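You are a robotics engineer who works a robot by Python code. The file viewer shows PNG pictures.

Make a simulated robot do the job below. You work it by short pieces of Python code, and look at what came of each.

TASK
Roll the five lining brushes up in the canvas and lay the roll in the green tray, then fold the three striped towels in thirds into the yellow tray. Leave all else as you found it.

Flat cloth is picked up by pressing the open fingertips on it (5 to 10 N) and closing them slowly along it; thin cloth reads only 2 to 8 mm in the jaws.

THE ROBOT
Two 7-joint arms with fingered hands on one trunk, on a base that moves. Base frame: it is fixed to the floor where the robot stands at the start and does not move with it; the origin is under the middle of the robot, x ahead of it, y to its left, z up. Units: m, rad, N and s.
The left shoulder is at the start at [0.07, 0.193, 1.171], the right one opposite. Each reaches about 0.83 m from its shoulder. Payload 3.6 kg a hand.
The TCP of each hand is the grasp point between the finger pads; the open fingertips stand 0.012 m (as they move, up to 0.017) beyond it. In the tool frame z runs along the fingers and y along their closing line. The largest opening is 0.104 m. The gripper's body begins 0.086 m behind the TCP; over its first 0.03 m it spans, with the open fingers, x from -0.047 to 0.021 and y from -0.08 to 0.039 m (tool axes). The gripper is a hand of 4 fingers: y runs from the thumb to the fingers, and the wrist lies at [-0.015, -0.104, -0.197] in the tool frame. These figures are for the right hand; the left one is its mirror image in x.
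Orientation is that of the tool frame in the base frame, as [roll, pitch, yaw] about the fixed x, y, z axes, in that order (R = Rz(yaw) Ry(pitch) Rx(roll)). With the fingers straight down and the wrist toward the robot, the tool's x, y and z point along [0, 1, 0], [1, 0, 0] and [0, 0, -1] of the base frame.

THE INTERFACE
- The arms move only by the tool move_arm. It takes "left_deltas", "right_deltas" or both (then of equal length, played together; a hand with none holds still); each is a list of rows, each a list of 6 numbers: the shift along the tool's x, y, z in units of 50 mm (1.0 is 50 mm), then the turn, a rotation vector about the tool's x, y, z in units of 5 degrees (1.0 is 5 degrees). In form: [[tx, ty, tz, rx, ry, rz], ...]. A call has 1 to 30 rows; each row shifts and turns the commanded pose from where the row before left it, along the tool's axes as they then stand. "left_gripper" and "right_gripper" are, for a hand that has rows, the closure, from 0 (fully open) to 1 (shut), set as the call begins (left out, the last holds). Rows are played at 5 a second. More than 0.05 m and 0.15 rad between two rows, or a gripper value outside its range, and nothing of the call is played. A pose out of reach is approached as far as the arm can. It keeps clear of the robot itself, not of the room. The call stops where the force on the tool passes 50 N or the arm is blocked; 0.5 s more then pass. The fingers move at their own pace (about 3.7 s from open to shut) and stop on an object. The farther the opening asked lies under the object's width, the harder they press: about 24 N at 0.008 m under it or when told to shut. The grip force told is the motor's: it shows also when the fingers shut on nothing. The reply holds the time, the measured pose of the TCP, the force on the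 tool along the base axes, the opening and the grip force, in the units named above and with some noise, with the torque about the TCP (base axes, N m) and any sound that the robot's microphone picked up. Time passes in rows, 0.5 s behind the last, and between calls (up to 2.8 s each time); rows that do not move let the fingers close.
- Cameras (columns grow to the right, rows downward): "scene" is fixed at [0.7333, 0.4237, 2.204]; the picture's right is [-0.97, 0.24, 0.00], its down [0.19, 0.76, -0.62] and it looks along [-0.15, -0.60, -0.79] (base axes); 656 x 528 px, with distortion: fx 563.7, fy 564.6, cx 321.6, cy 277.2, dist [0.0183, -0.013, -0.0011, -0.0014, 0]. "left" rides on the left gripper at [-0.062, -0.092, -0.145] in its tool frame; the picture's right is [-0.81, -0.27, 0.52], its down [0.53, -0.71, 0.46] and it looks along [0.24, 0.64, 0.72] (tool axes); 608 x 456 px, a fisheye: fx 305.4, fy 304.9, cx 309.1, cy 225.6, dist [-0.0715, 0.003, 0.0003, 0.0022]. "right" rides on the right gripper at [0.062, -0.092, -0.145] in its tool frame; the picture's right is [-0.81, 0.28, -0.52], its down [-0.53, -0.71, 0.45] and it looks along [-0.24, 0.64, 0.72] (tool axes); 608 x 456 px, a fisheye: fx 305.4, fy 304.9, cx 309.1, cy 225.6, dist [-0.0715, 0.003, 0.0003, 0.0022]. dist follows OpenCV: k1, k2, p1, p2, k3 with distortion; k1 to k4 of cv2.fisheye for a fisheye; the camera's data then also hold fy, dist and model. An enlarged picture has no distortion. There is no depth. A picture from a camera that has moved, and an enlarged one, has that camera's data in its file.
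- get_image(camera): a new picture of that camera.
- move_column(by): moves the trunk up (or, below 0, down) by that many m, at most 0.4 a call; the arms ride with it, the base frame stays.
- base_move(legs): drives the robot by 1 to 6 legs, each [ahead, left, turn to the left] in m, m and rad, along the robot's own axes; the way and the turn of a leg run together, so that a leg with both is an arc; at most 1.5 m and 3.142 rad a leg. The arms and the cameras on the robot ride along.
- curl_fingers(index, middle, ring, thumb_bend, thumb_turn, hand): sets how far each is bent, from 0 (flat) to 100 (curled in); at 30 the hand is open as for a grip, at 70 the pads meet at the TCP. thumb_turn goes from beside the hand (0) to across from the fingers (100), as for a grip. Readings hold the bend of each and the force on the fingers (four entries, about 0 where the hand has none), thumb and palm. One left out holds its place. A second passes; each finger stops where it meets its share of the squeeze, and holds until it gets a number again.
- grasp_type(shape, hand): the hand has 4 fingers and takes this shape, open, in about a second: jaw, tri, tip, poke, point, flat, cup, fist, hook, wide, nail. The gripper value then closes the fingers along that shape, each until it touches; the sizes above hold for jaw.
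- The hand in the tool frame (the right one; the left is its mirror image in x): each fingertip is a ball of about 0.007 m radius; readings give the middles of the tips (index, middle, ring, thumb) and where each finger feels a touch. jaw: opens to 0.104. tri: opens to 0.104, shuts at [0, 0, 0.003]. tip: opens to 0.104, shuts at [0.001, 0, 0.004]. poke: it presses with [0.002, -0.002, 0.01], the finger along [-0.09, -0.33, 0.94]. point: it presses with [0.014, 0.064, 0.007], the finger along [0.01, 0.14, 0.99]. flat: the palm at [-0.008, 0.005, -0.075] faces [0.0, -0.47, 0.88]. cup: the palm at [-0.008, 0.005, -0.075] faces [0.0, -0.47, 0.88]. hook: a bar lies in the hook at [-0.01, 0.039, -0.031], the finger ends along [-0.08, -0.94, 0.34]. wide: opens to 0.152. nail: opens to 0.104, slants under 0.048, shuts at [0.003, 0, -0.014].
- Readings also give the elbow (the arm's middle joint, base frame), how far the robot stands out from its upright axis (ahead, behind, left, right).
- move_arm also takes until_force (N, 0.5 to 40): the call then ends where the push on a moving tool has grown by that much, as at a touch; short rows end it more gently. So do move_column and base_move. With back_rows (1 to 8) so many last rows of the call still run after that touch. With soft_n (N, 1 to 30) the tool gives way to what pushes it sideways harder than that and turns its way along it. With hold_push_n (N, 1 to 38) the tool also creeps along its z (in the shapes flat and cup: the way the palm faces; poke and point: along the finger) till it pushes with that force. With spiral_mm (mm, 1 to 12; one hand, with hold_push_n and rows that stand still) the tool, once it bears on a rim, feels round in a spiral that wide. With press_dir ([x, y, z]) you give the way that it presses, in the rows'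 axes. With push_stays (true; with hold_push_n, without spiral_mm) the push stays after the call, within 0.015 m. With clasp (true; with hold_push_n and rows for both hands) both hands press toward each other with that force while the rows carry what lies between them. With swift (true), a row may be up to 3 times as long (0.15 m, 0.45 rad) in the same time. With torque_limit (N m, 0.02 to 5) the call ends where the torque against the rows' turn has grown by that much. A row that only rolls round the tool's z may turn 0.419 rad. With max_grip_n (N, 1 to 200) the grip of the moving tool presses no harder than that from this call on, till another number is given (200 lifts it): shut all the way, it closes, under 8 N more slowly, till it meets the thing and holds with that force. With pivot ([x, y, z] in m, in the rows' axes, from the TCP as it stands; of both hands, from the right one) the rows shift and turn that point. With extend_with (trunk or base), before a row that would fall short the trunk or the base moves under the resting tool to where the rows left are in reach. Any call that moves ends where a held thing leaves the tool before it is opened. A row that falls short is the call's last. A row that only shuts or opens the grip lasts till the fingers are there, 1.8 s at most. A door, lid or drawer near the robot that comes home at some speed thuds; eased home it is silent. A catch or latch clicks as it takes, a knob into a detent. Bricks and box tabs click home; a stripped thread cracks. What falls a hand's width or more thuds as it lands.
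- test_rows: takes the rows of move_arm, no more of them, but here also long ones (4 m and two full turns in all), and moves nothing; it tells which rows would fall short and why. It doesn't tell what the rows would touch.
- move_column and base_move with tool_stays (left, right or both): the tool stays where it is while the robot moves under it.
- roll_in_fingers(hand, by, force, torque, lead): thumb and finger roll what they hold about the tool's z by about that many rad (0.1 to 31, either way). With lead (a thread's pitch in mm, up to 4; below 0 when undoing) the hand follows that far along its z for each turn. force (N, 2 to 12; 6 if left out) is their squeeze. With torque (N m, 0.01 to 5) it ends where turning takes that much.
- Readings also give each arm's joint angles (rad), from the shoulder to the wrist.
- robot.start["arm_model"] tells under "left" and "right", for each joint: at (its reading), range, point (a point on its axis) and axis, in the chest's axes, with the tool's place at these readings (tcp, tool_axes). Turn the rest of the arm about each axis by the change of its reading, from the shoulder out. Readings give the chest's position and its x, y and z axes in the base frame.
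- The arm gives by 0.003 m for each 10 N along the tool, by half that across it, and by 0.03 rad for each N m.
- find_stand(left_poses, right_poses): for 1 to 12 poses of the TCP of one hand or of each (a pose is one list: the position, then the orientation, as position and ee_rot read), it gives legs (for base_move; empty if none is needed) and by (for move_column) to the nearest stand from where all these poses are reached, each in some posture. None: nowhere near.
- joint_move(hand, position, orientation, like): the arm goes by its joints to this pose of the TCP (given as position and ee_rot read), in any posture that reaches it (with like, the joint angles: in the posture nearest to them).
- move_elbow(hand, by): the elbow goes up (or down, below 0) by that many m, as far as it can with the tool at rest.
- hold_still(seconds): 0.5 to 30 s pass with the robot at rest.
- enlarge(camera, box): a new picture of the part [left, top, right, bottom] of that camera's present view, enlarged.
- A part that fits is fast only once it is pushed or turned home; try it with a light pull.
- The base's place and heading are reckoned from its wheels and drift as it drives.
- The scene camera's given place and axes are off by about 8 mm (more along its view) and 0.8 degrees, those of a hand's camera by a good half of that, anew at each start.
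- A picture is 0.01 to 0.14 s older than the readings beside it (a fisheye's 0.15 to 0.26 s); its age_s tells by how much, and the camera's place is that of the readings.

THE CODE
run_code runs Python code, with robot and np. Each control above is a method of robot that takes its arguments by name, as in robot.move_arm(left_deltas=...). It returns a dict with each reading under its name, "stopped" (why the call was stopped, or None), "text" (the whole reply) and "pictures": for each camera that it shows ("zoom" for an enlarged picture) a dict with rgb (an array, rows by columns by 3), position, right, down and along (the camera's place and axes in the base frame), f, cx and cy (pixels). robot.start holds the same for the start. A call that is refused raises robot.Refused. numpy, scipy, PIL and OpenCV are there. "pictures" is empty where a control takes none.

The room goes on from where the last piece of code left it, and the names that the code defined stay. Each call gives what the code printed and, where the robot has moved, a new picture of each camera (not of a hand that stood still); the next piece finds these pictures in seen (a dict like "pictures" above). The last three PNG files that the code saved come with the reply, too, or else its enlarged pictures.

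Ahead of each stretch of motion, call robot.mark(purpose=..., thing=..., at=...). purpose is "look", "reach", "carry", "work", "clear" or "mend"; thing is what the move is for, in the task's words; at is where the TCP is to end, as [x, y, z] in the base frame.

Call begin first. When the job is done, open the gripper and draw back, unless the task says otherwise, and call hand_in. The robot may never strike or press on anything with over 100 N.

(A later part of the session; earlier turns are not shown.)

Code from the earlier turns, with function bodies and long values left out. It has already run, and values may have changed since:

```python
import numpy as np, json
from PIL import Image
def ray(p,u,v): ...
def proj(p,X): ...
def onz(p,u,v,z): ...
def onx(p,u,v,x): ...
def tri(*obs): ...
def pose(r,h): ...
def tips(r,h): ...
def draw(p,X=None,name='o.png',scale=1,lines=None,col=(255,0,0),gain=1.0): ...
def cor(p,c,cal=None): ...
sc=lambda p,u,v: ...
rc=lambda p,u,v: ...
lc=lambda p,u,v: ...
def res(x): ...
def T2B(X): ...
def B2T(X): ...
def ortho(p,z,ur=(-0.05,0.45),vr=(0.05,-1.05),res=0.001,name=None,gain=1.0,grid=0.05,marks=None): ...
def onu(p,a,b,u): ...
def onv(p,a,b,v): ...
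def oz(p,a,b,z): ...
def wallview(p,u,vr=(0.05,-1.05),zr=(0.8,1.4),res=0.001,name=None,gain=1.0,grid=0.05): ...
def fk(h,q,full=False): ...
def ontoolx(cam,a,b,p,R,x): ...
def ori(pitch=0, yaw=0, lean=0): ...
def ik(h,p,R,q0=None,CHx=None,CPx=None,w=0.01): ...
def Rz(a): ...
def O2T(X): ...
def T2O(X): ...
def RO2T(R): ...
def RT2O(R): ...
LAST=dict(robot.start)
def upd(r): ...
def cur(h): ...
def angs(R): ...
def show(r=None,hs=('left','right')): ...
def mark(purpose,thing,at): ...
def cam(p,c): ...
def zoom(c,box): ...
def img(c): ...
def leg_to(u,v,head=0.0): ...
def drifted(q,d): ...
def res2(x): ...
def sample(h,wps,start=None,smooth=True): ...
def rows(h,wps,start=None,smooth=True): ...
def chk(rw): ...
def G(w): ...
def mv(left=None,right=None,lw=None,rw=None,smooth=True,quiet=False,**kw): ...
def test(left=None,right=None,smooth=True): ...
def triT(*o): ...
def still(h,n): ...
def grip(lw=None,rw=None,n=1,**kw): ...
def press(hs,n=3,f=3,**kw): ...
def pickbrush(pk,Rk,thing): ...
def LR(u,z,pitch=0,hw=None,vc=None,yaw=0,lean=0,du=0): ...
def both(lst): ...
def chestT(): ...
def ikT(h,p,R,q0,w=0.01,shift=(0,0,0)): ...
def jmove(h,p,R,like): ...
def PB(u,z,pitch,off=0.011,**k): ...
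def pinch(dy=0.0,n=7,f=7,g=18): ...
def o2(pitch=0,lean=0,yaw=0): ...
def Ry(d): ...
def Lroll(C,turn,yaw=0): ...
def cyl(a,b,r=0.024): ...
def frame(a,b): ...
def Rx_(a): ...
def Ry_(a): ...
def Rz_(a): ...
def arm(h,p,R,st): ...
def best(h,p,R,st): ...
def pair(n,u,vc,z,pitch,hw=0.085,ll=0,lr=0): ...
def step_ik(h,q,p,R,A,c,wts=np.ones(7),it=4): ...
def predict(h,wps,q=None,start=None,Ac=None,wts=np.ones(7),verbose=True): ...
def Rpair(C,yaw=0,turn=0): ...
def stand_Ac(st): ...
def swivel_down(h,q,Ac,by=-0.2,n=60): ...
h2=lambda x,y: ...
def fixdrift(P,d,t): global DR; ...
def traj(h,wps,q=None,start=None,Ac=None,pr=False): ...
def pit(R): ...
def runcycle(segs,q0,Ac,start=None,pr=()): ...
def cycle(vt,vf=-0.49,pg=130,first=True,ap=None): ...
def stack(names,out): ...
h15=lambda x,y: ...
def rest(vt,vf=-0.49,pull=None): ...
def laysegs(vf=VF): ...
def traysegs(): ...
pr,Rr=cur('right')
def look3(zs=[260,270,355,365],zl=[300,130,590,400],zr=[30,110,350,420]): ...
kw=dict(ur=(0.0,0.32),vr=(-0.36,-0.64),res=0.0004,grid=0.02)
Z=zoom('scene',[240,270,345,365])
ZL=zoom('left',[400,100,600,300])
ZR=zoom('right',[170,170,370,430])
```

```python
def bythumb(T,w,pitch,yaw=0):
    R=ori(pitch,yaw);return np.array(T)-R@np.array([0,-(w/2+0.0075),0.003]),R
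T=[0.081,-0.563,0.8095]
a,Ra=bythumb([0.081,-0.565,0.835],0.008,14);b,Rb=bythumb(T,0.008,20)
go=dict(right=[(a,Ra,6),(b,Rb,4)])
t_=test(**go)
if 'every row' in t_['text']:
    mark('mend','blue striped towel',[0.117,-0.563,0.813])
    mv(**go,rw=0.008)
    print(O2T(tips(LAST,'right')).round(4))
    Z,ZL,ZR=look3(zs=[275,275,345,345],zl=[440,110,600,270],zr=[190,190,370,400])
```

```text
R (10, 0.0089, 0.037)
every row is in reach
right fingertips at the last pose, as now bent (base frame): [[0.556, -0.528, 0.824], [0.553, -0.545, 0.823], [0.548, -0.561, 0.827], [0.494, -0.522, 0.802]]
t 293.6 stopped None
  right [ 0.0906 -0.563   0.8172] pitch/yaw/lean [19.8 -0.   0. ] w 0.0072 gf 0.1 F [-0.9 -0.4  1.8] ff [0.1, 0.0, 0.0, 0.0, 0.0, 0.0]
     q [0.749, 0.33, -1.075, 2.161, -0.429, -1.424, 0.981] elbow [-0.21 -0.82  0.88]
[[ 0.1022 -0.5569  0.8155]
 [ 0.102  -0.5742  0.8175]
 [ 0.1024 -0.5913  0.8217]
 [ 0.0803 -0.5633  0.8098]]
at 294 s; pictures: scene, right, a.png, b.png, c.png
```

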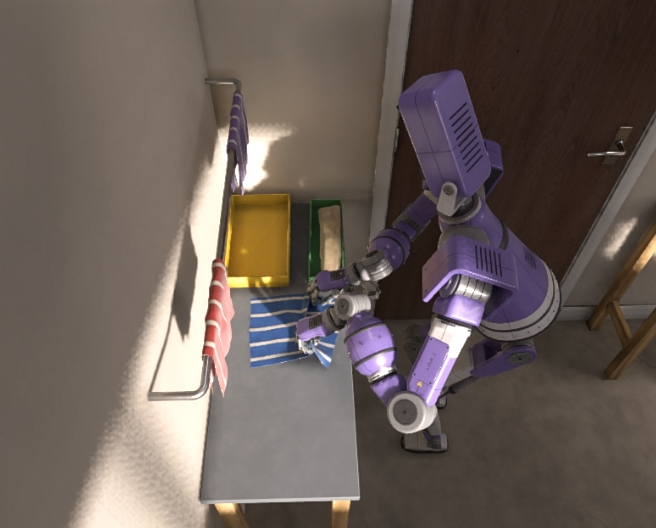

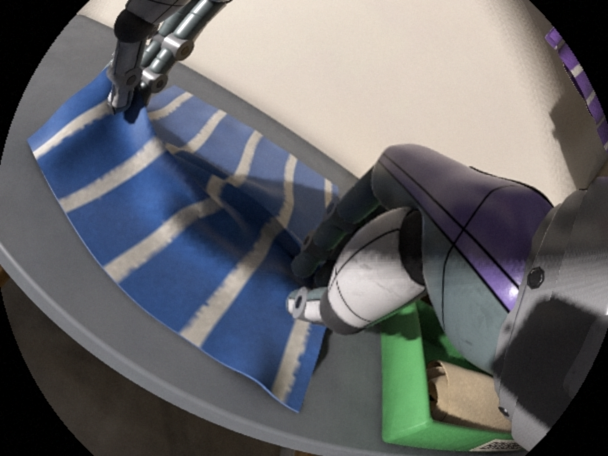

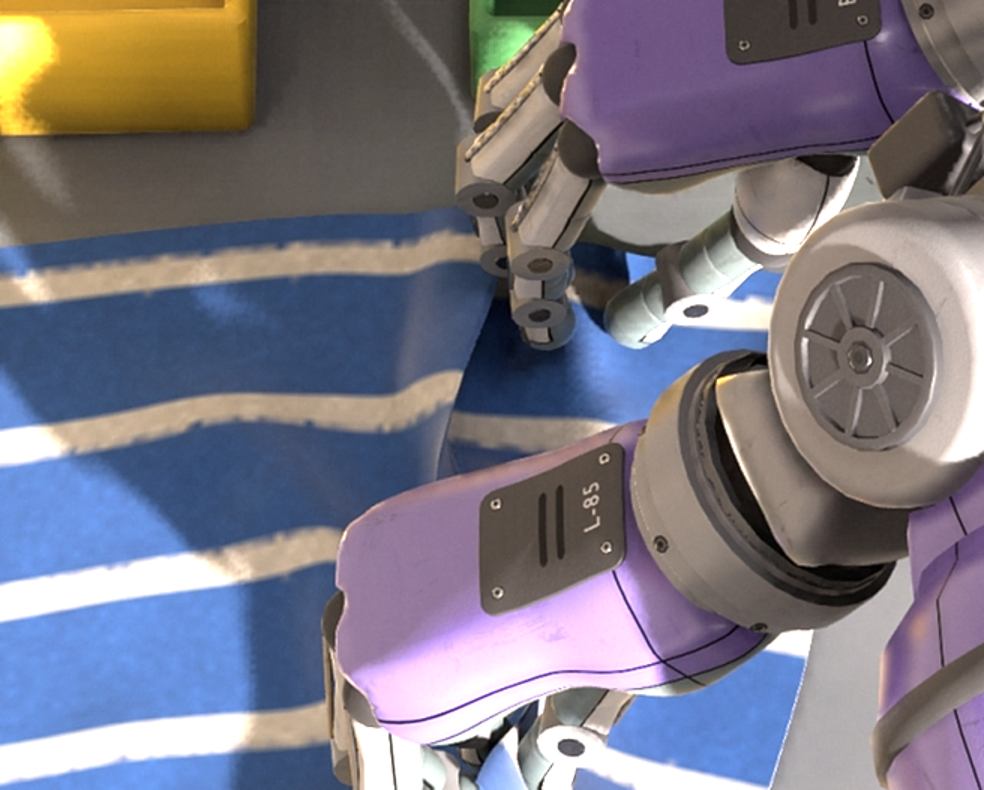

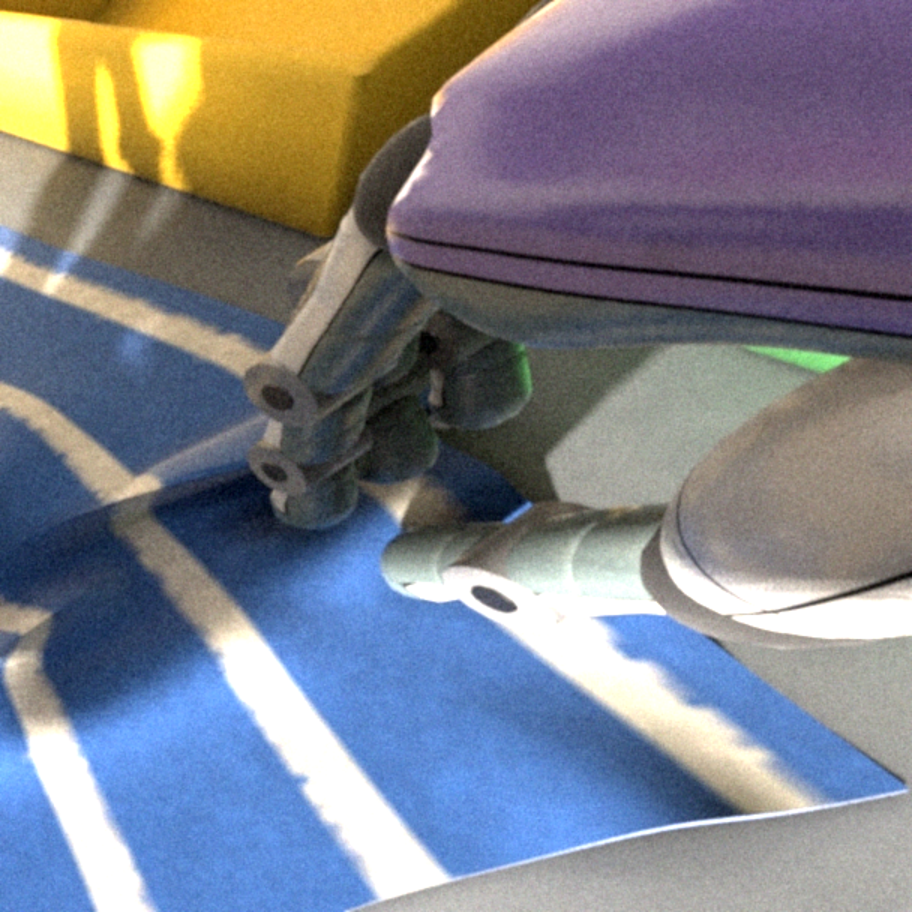

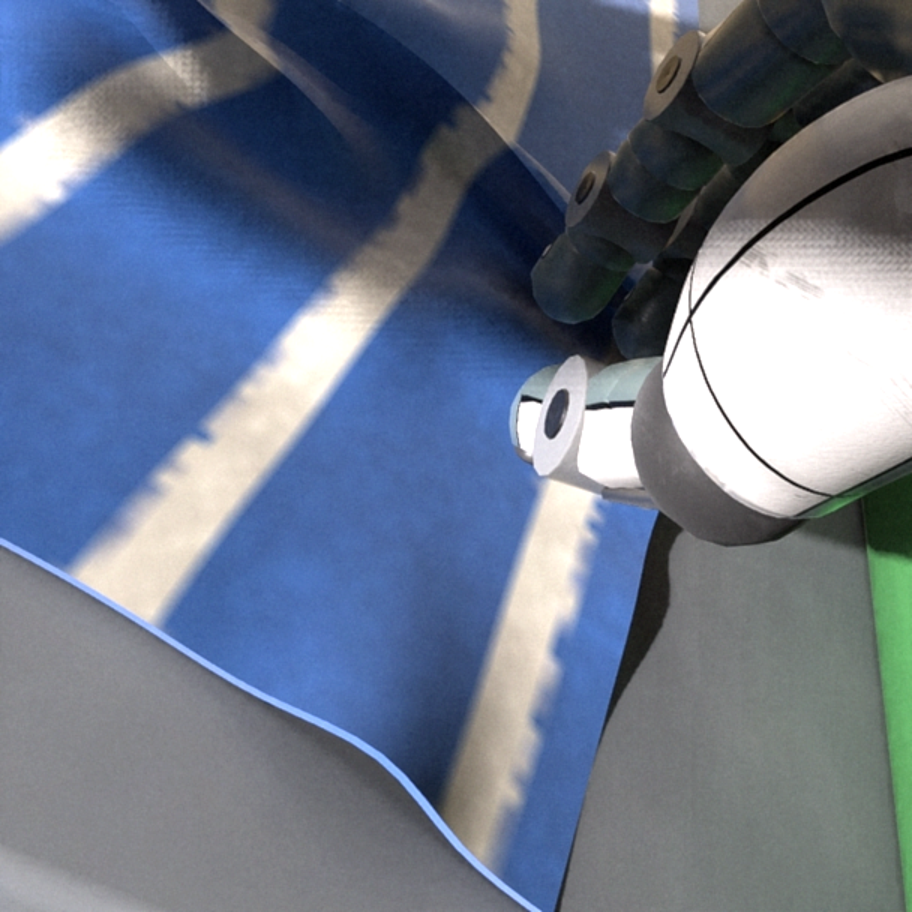

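```python
T=[0.081,-0.563,0.8093]
R_=[(*bythumb(T,0.024,9),3),(*bythumb(T,0.040,5),3),(*bythumb(T,0.056,2),3),(*bythumb(T,0.056,2),1)]
mv(right=R_,rw=0.056)
print(O2T(tips(LAST,'right')).round(4))
Z,ZL,ZR=look3(zs=[265,275,345,345],zl=[400,100,600,270],zr=[170,170,370,400])
```

```text
t 296.1 stopped None
  right [ 0.1166 -0.5627  0.8133] pitch/yaw/lean [2.1 0.2 0.3] w 0.0388 gf 1.7 F [-0.4  0.4  0.9] ff [0.0, 0.1, 0.0, 0.1, 0.0, 0.0]
     q [0.904, 0.213, -0.92, 2.009, -0.024, -1.609, 0.824] elbow [-0.16 -0.79  0.9 ]
[[ 0.1402 -0.5569  0.8118]
 [ 0.1414 -0.5737  0.8099]
 [ 0.1376 -0.5907  0.8138]
 [ 0.091  -0.5631  0.8106]]
at 296 s; pictures: scene, right, a.png, b.png, c.png
```

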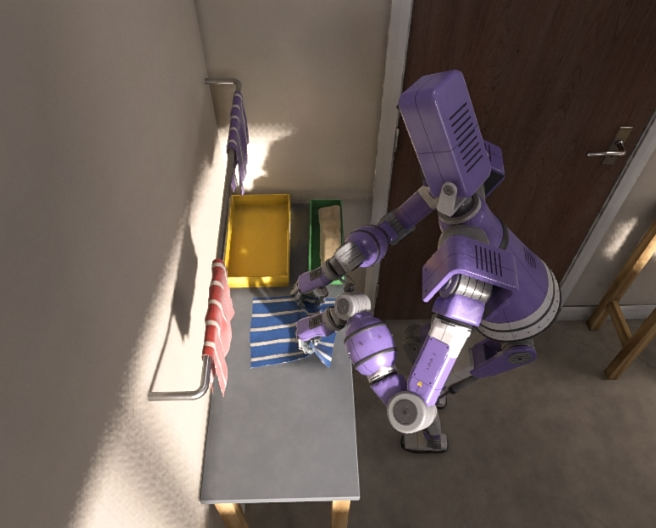

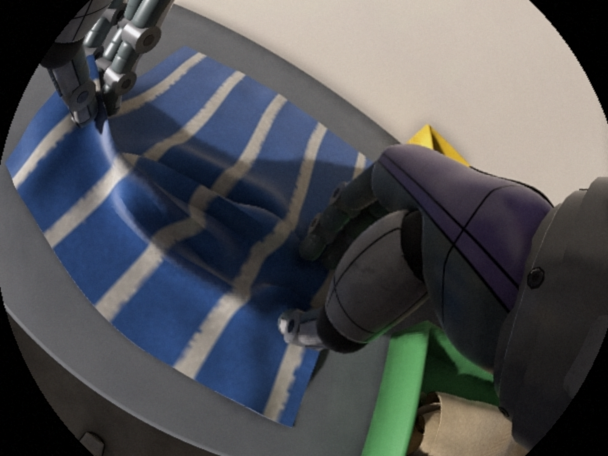

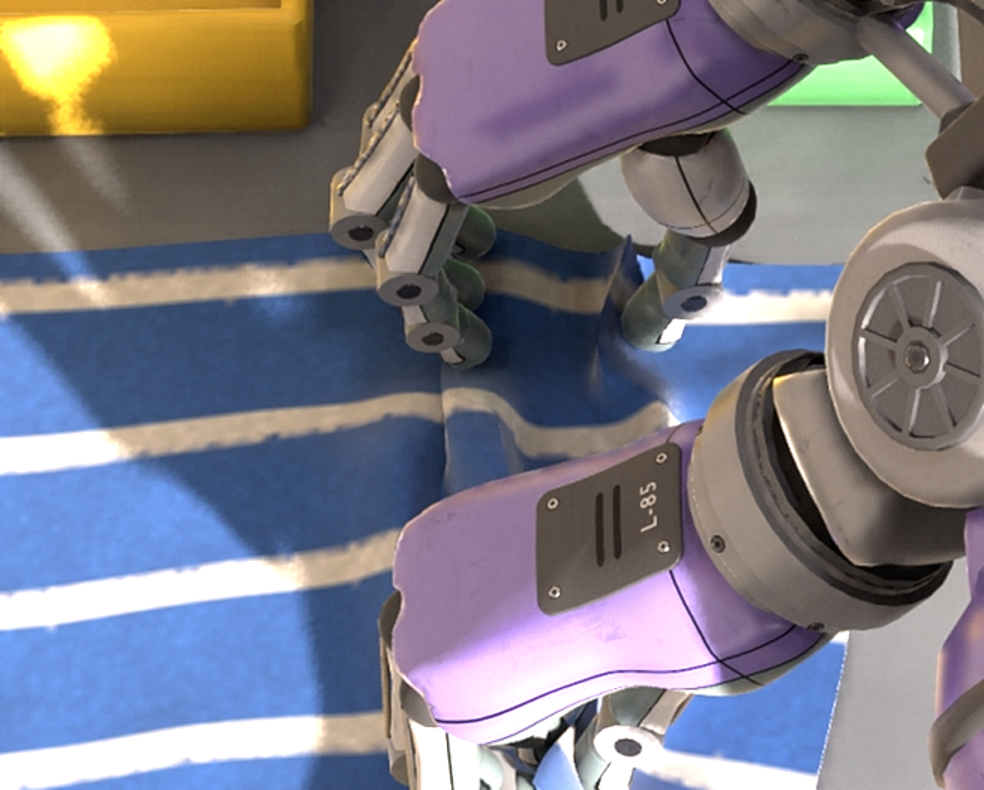

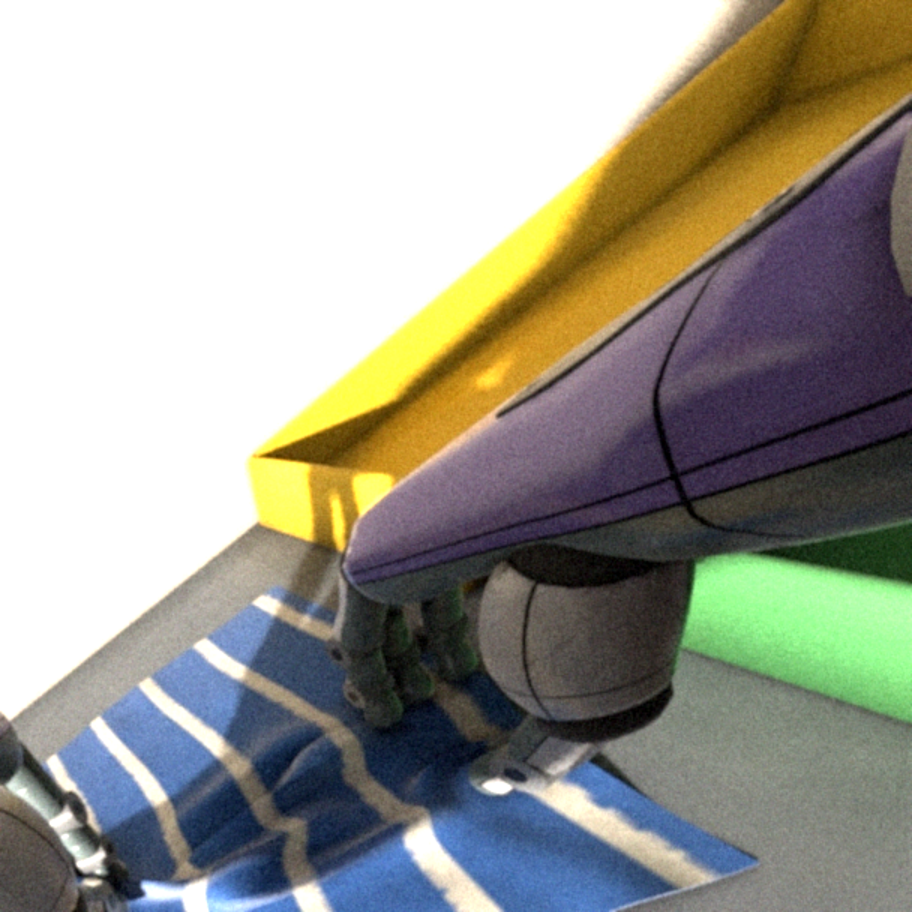

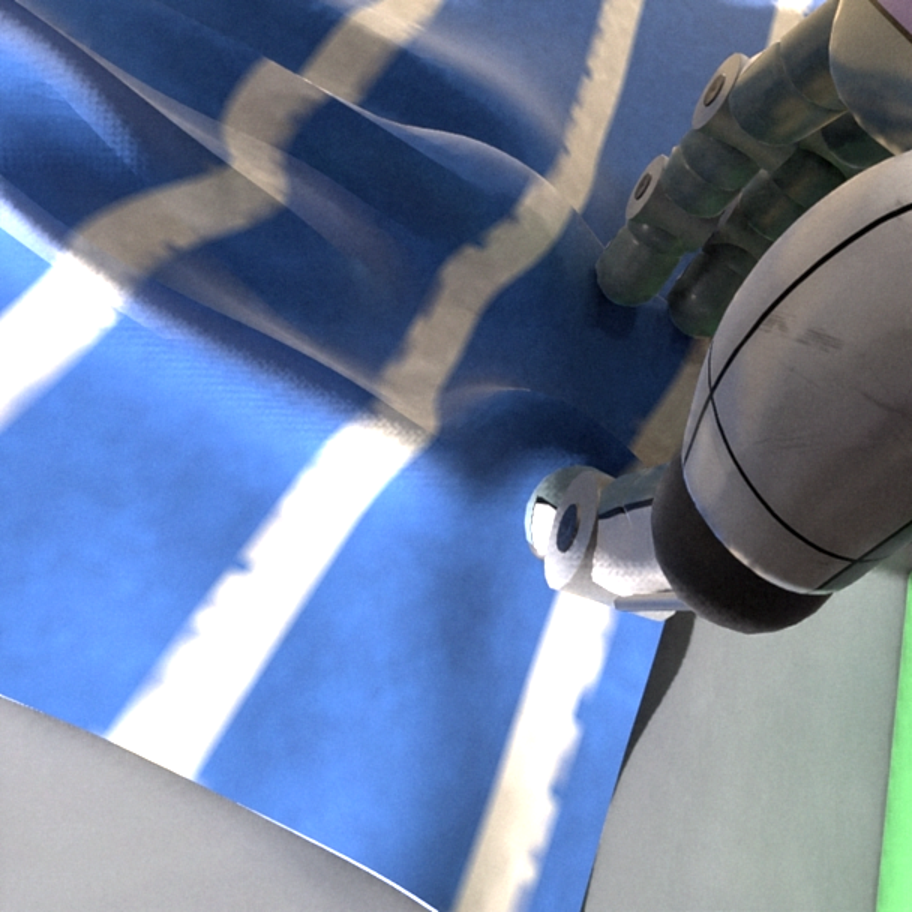

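```python
r=upd(robot.hold_still(seconds=0.5));show(r)
print(O2T(tips(LAST,'right')).round(4))
kw=dict(ur=(0.0,0.32),vr=(-0.33,-0.64),res=0.0004,grid=0.02)
Z=zoom('scene',[240,275,345,375]);Lp=img('left');Rp=img('right')
ortho(Z,0.803,name='a.png',gain=1.6,**kw)
ortho(Lp,0.803,name='b.png',gain=1.9,**kw)
ortho(Rp,0.803,name='c.png',gain=1.9,**kw)
```

```text
t 296.6 stopped None
  left [ 0.1186 -0.403   0.8483] pitch/yaw/lean [ 1.3 -0.3  0.3] w 0.0 gf 17.8 F [ 0.4 -0.3 -0.5] ff [0.0, 0.0, 0.0, 0.0, 0.1, 0.0]
     q [0.843, 0.88, -0.71, 2.36, 0.323, -1.576, 1.103] elbow [-0.11 -0.13  0.98]
  right [ 0.1167 -0.5629  0.8137] pitch/yaw/lean [2.2 0.2 0.3] w 0.0336 gf 1.0 F [0.  0.3 1.1] ff [0.0, 0.0, 0.1, 0.1, 0.0, 0.0]
     q [0.904, 0.213, -0.92, 2.011, -0.024, -1.611, 0.824] elbow [-0.16 -0.79  0.9 ]
[[ 0.1387 -0.5562  0.811 ]
 [ 0.1394 -0.5742  0.8102]
 [ 0.134  -0.5907  0.8143]
 [ 0.0909 -0.5621  0.8094]]
at 297 s; pictures: scene, right, a.png, b.png, c.png
```

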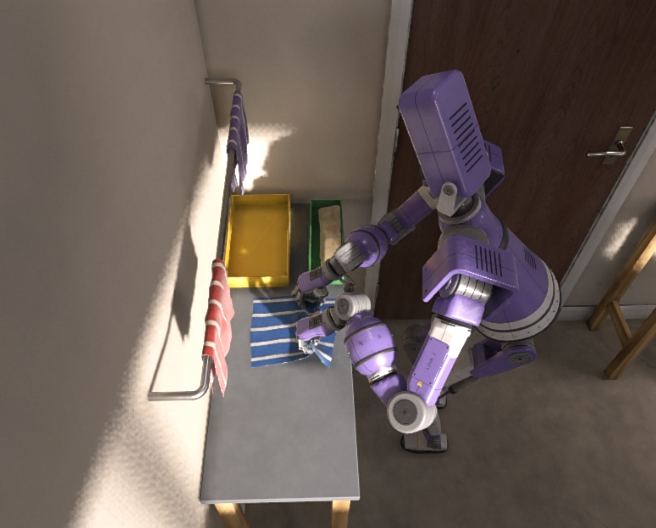

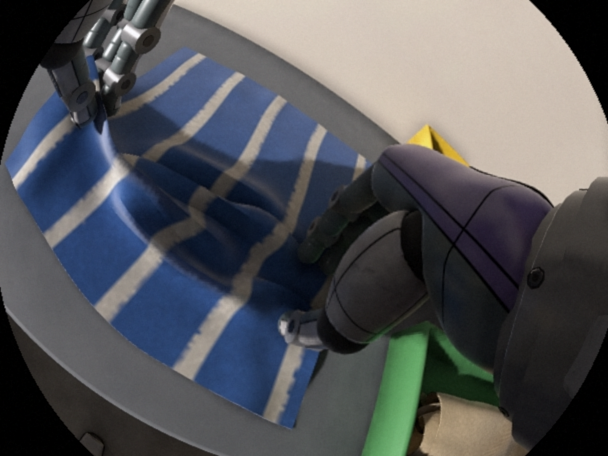

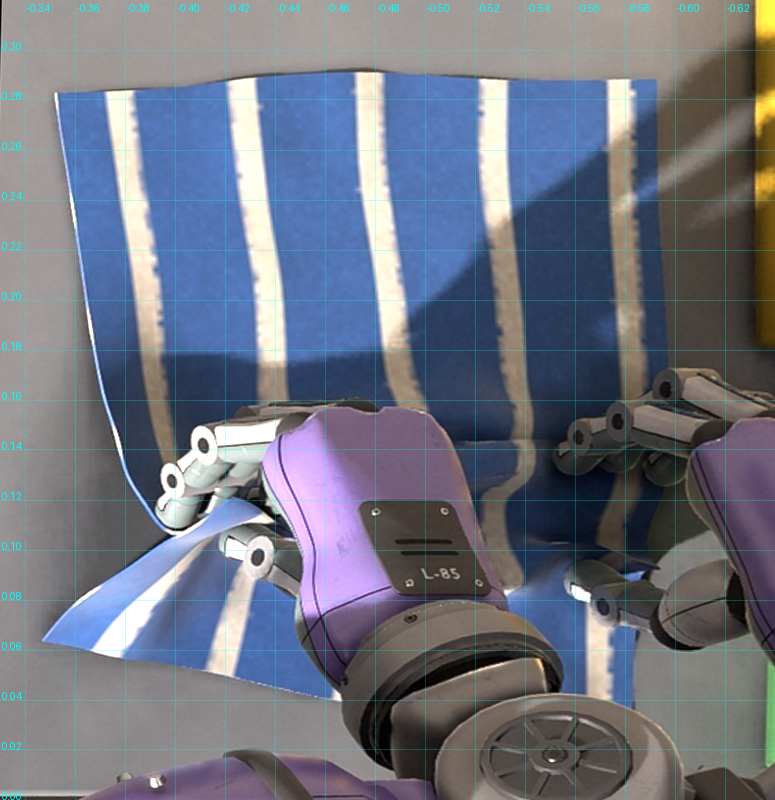

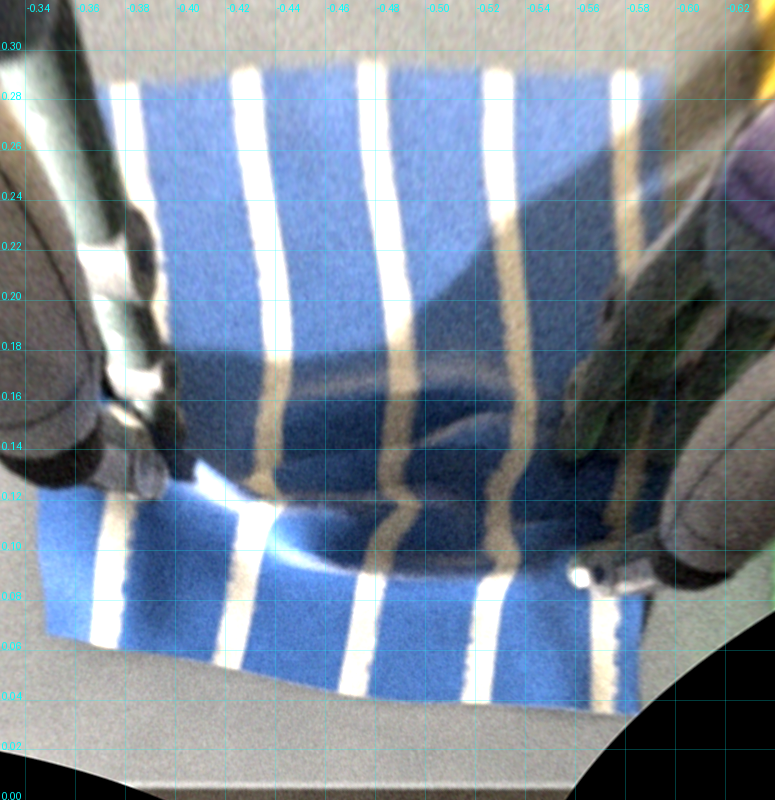

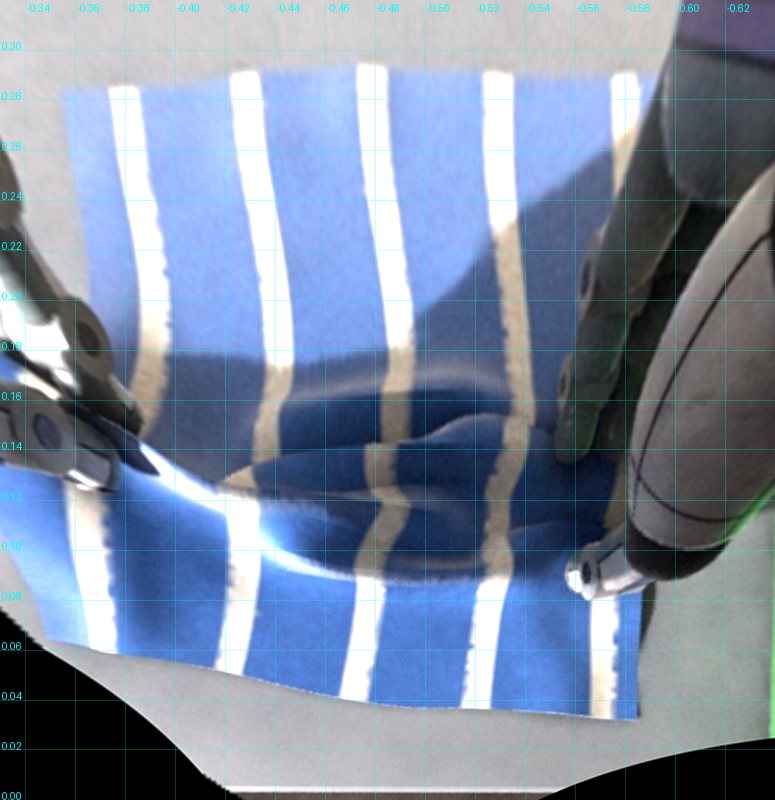

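```python
w=0.034
R_=[(*bythumb([0.089,-0.563,0.8085],w,14),3),(*bythumb([0.080,-0.565,0.8085],w,22),2),(*bythumb([0.046,-0.572,0.8085],w,30),6)]
L=[([0.128,-0.404,0.822],ori(14),3),([0.118,-0.404,0.818],ori(22),2),([0.052,-0.404,0.819],ori(37),6)]
o=traj('left',L);print('e %.3f m %.2f'%(max(x['e'] for x in o),min(x['m'] for x in o)))
t_=test(left=L,right=R_)
if 'every row' in t_['text']:
    mark('mend','blue striped towel',R_[-1][0])
    mv(left=L,right=R_,rw=w)
    print(O2T(tips(LAST,'right')).round(4),O2T(tips(LAST,'left')).round(4))
    kw=dict(ur=(-0.06,0.30),vr=(-0.33,-0.64),res=0.0004,grid=0.02)
    Z=zoom('scene',[245,275,370,380]);Lp=img('left');Rp=img('right')
    ortho(Z,0.802,name='a.png',gain=1.6,**kw)
    ortho(Lp,0.802,name='b.png',gain=1.9,**kw)
    ortho(Rp,0.802,name='c.png',gain=1.9,**kw)
```

```text
e 0.000 m 0.12
L (11, 0.0148, 0.074)
R (11, 0.0066, 0.07)
every row is in reach
left fingertips at the last pose, as now bent (base frame): [[0.52, -0.372, 0.816], [0.522, -0.355, 0.817], [0.522, -0.338, 0.818], [0.51, -0.363, 0.809]]
right fingertips at the last pose, as now bent (base frame): [[0.519, -0.53, 0.83], [0.516, -0.547, 0.83], [0.506, -0.562, 0.831], [0.477, -0.528, 0.807]]
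t 299.6 stopped None
  left [ 0.0524 -0.4047  0.8189] pitch/yaw/lean [37. -0.  0.] w 0.0 gf 17.9 F [ 0.1 -2.   0. ] ff [0.0, 0.0, 0.0, 0.0, 0.0, 0.1]
     q [0.286, 0.901, -0.951, 2.384, -1.011, -1.293, 1.562] elbow [-0.23 -0.12  0.96]
  right [ 0.0651 -0.5717  0.8245] pitch/yaw/lean [29.8 -0.  -0.2] w 0.0348 gf 0.0 F [ 0.4 -0.   4.8] ff [0.0, 0.0, 0.0, 0.1, 0.1, 0.0]
     q [0.651, 0.426, -1.166, 2.229, -0.71, -1.332, 1.108] elbow [-0.25 -0.84  0.88]
[[ 0.0875 -0.5662  0.833 ]
 [ 0.0886 -0.583   0.8324]
 [ 0.0869 -0.5994  0.8365]
 [ 0.0462 -0.572   0.8102]] [[ 0.0556 -0.4115  0.8162]
 [ 0.0558 -0.3937  0.8176]
 [ 0.0517 -0.378   0.818 ]
 [ 0.0453 -0.405   0.811 ]]
at 300 s; pictures: scene, right, left, a.png, b.png, c.png
```

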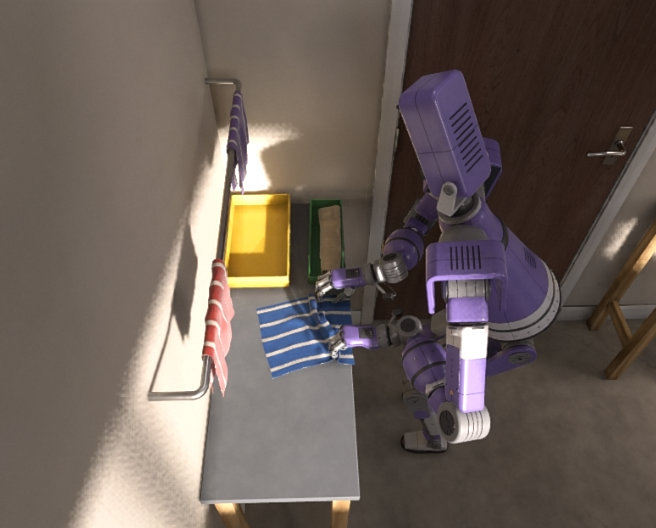

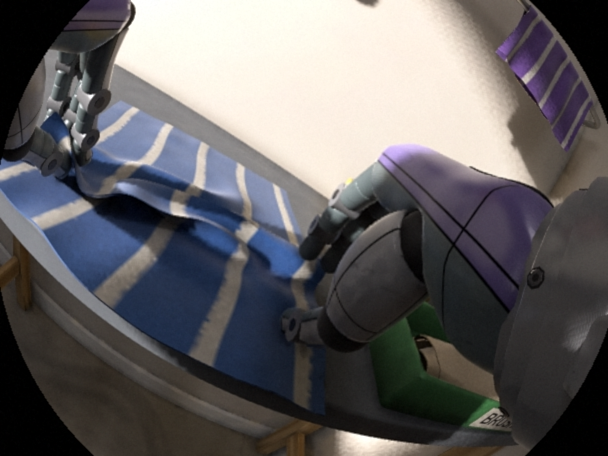

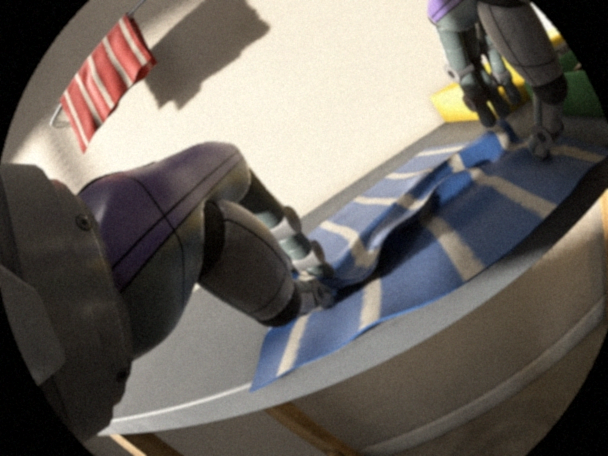

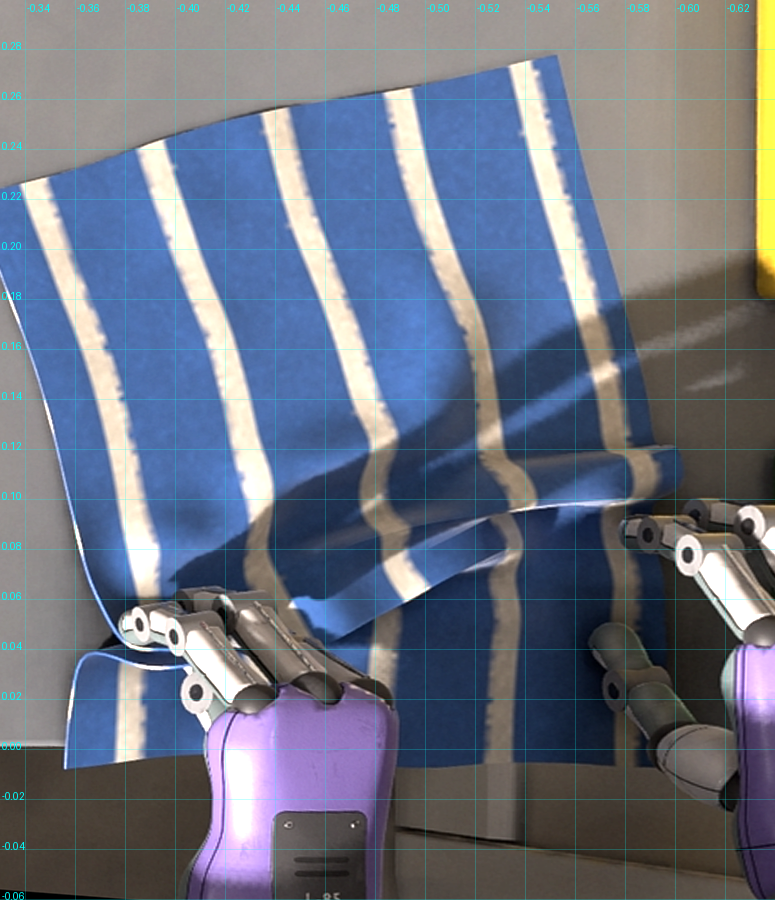

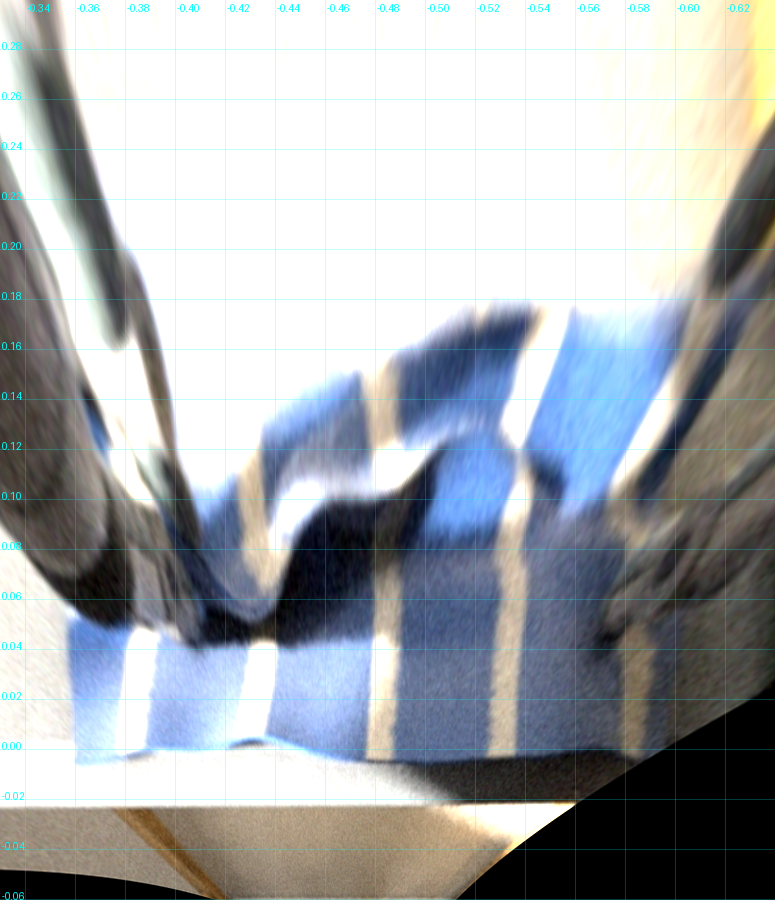

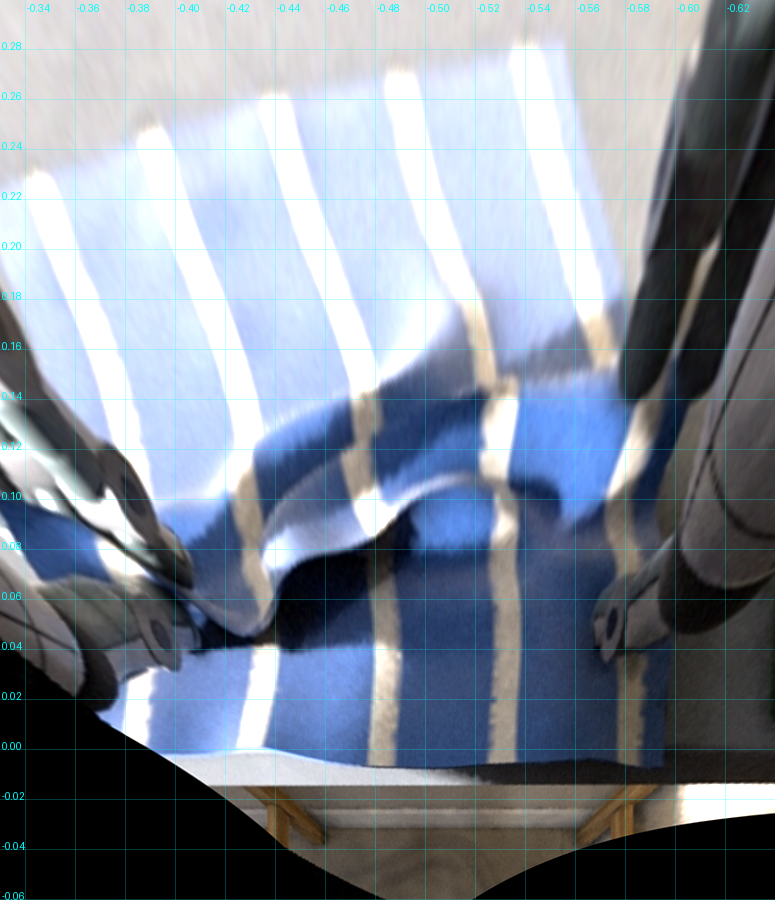

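```python
mv(left=[([0.040,-0.404,0.819],ori(39),2)],right=[(*bythumb([0.034,-0.572,0.8085],w,32),2)],quiet=True)
VH=-0.476;HWH=0.087
l1,r1=LR(-0.028,0.835,52,vc=VH,hw=HWH);l2,r2=LR(-0.030,0.808,52,vc=VH,hw=HWH)
L=[([0.051,-0.404,0.829],ori(40),4),([0.052,-0.402,0.858],ori(47),3),([0.0,-0.394,0.856],ori(52),3),(*l1,2),(*l2,2)]
R_=[([0.053,-0.572,0.836],ori(36),4),([0.052,-0.570,0.858],ori(47),3),([0.0,-0.566,0.856],ori(52),3),(*r1,2),(*r2,2)]
o=traj('left',L);print('e %.3f m %.2f'%(max(x['e'] for x in o),min(x['m'] for x in o)),o[-1]['wr'],o[-1]['el'])
o=traj('right',R_);print('e %.3f m %.2f'%(max(x['e'] for x in o),min(x['m'] for x in o)),o[-1]['wr'],o[-1]['el'])
t_=test(left=L,right=R_)
if 'every row' in t_['text']:
    mark('mend','blue striped towel',[0.002,VH-HWH,0.818])
    mv(left=L,right=R_,lw=0.03,rw=0.03)
    kw=dict(ur=(-0.08,0.28),vr=(-0.33,-0.64),res=0.0004,grid=0.02)
    Z=zoom('scene',[245,275,385,385])
    ortho(Z,0.802,name='a.png',gain=1.6,**kw)
    ZL=zoom('left',[250,130,590,380]);ZR=zoom('right',[30,130,360,380])
    Image.fromarray(np.clip(np.hstack([ZL['rgb'],ZR['rgb']])*1.6,0,255).astype(np.uint8)).save('b.png')
```

```text
e 0.000 m 0.10 [-0.2497 -0.374   0.8471] [-0.2801 -0.113   0.9684]
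e 0.000 m 0.27 [-0.2498 -0.578   0.847 ] [-0.325  -0.8547  0.8868]
L (14, 0.0218, 0.041)
R (14, 0.0215, 0.064)
every row is in reach
left fingertips at the last pose, as now bent (base frame): [[0.442, -0.341, 0.806], [0.445, -0.323, 0.807], [0.445, -0.306, 0.807], [0.436, -0.332, 0.797]]
right fingertips at the last pose, as now bent (base frame): [[0.424, -0.502, 0.822], [0.421, -0.519, 0.822], [0.415, -0.535, 0.824], [0.394, -0.502, 0.786]]
t 303.9 stopped None
  left [-0.0301 -0.3886  0.8075] pitch/yaw/lean [52.1 -0.1 -0.1] w 0.0292 gf 0.0 F [ 0.7 -2.5 -0.9] ff [0.0, 0.0, 0.2, 0.0, 0.0, 0.0]
     q [0.08, 0.894, -1.119, 2.192, -1.642, -1.447, 1.909] elbow [-0.28 -0.11  0.97]
  right [-0.0303 -0.5632  0.8055] pitch/yaw/lean [52.1  0.1  0.1] w 0.0312 gf 0.2 F [-0.9  0.3  0.1] ff [0.0, 0.1, 0.1, 0.0, 0.1, 0.0]
     q [0.417, 0.517, -1.424, 2.044, -1.564, -1.304, 1.616] elbow [-0.32 -0.86  0.89]
at 304 s; pictures: scene, right, left, a.png, b.png
```

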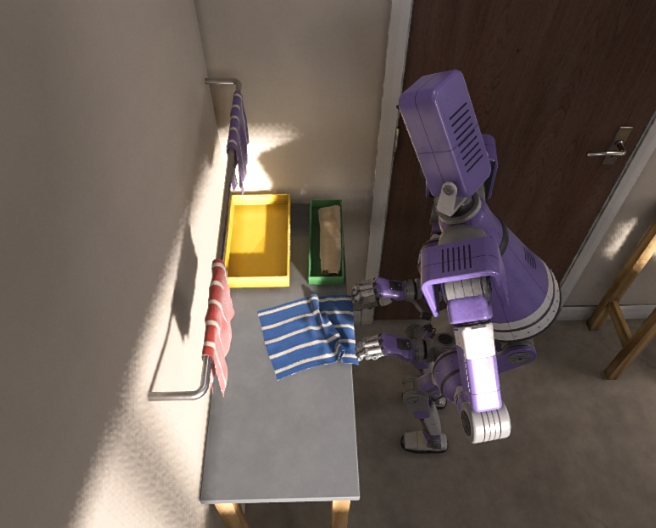

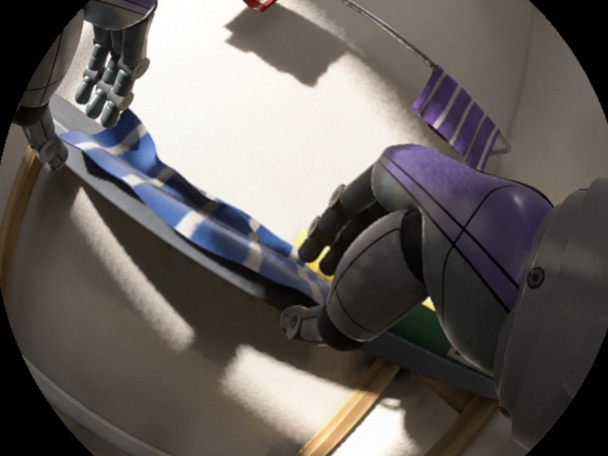

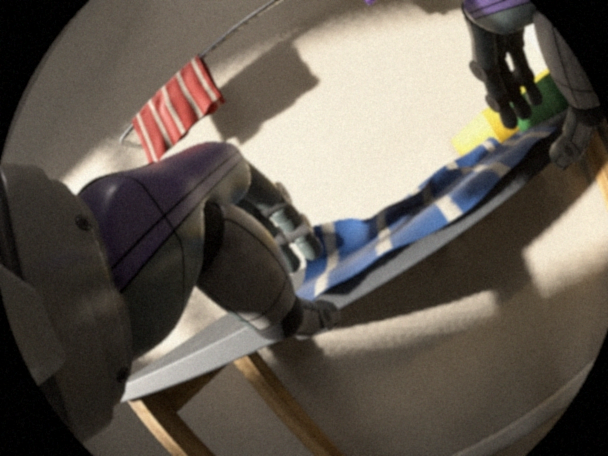

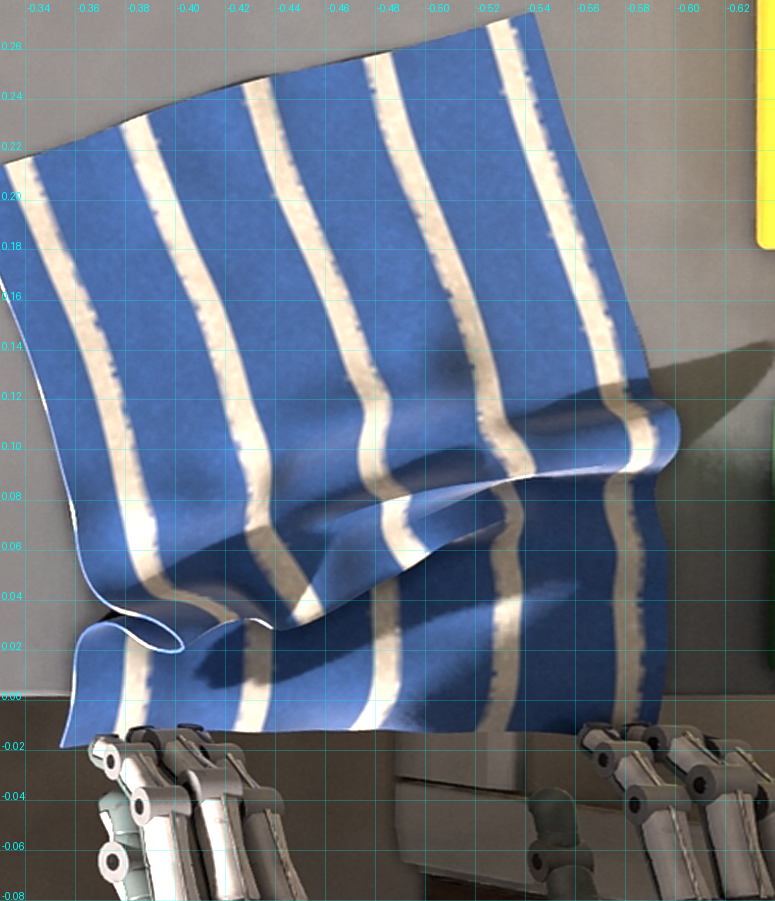

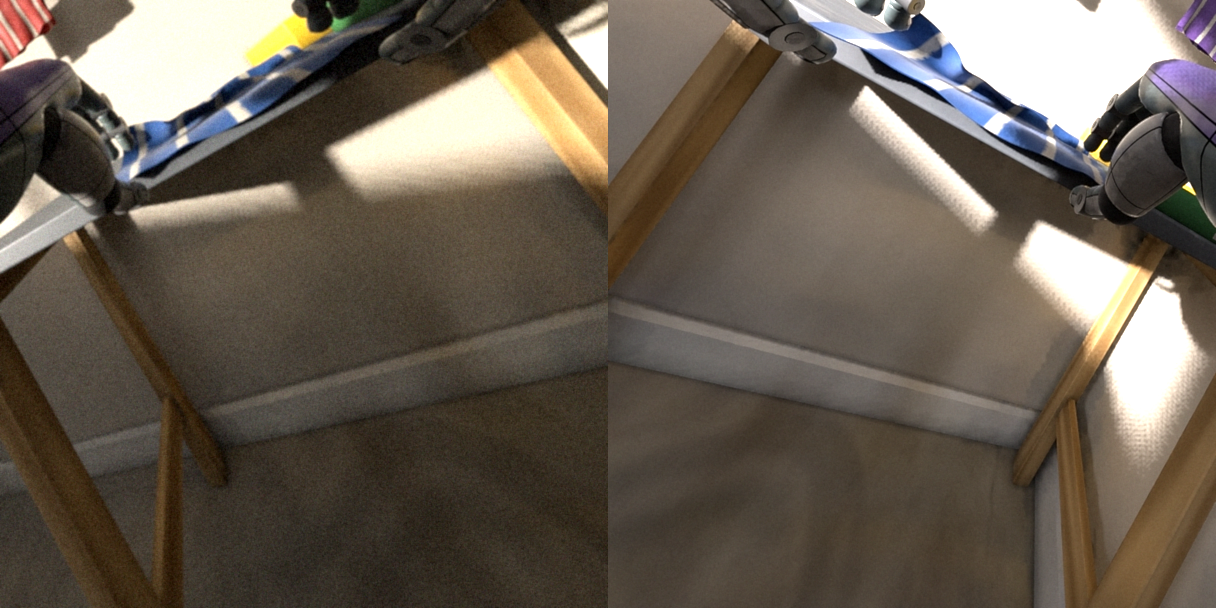

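```python
ZL=zoom('left',[280,210,420,350]);ZR=zoom('right',[215,210,355,350])
ZL2=zoom('left',[470,85,600,215]);ZR2=zoom('right',[25,90,155,220])
wallview(ZL,-0.013,vr=(-0.34,-0.46),zr=(0.76,0.85),res=0.0002,name='o1.png',gain=1.6,grid=0.01)
wallview(ZL2,-0.013,vr=(-0.50,-0.62),zr=(0.76,0.85),res=0.0002,name='o2.png',gain=2.2,grid=0.01)
wallview(ZR2,-0.013,vr=(-0.34,-0.46),zr=(0.76,0.85),res=0.0002,name='o3.png',gain=1.4,grid=0.01)
wallview(ZR,-0.013,vr=(-0.50,-0.62),zr=(0.76,0.85),res=0.0002,name='o4.png',gain=2.0,grid=0.01)
A=[np.array(Image.open('o%d.png'%i)) for i in(1,2,3,4)];A=[a[:450,:600] for a in A]
Image.fromarray(np.vstack([np.hstack(A[:2]),np.hstack(A[2:])])).save('a.png')
for h in('left','right'): print(h,O2T(tips(LAST,h)).round(4))
print(B2T(ZL['position']),B2T(ZR['position']))
```

```text
left [[-0.0127 -0.3944  0.8226]
 [-0.0134 -0.3774  0.822 ]
 [-0.0156 -0.3619  0.8255]
 [-0.0423 -0.3888  0.7872]]
right [[-0.0132 -0.5572  0.821 ]
 [-0.0138 -0.5755  0.8203]
 [-0.0158 -0.5915  0.8232]
 [-0.0424 -0.5631  0.7857]]
[-0.1996 -0.446   0.8225] [-0.1979 -0.5031  0.8221]
at 304 s; pictures: o3.png, o4.png, a.png
```

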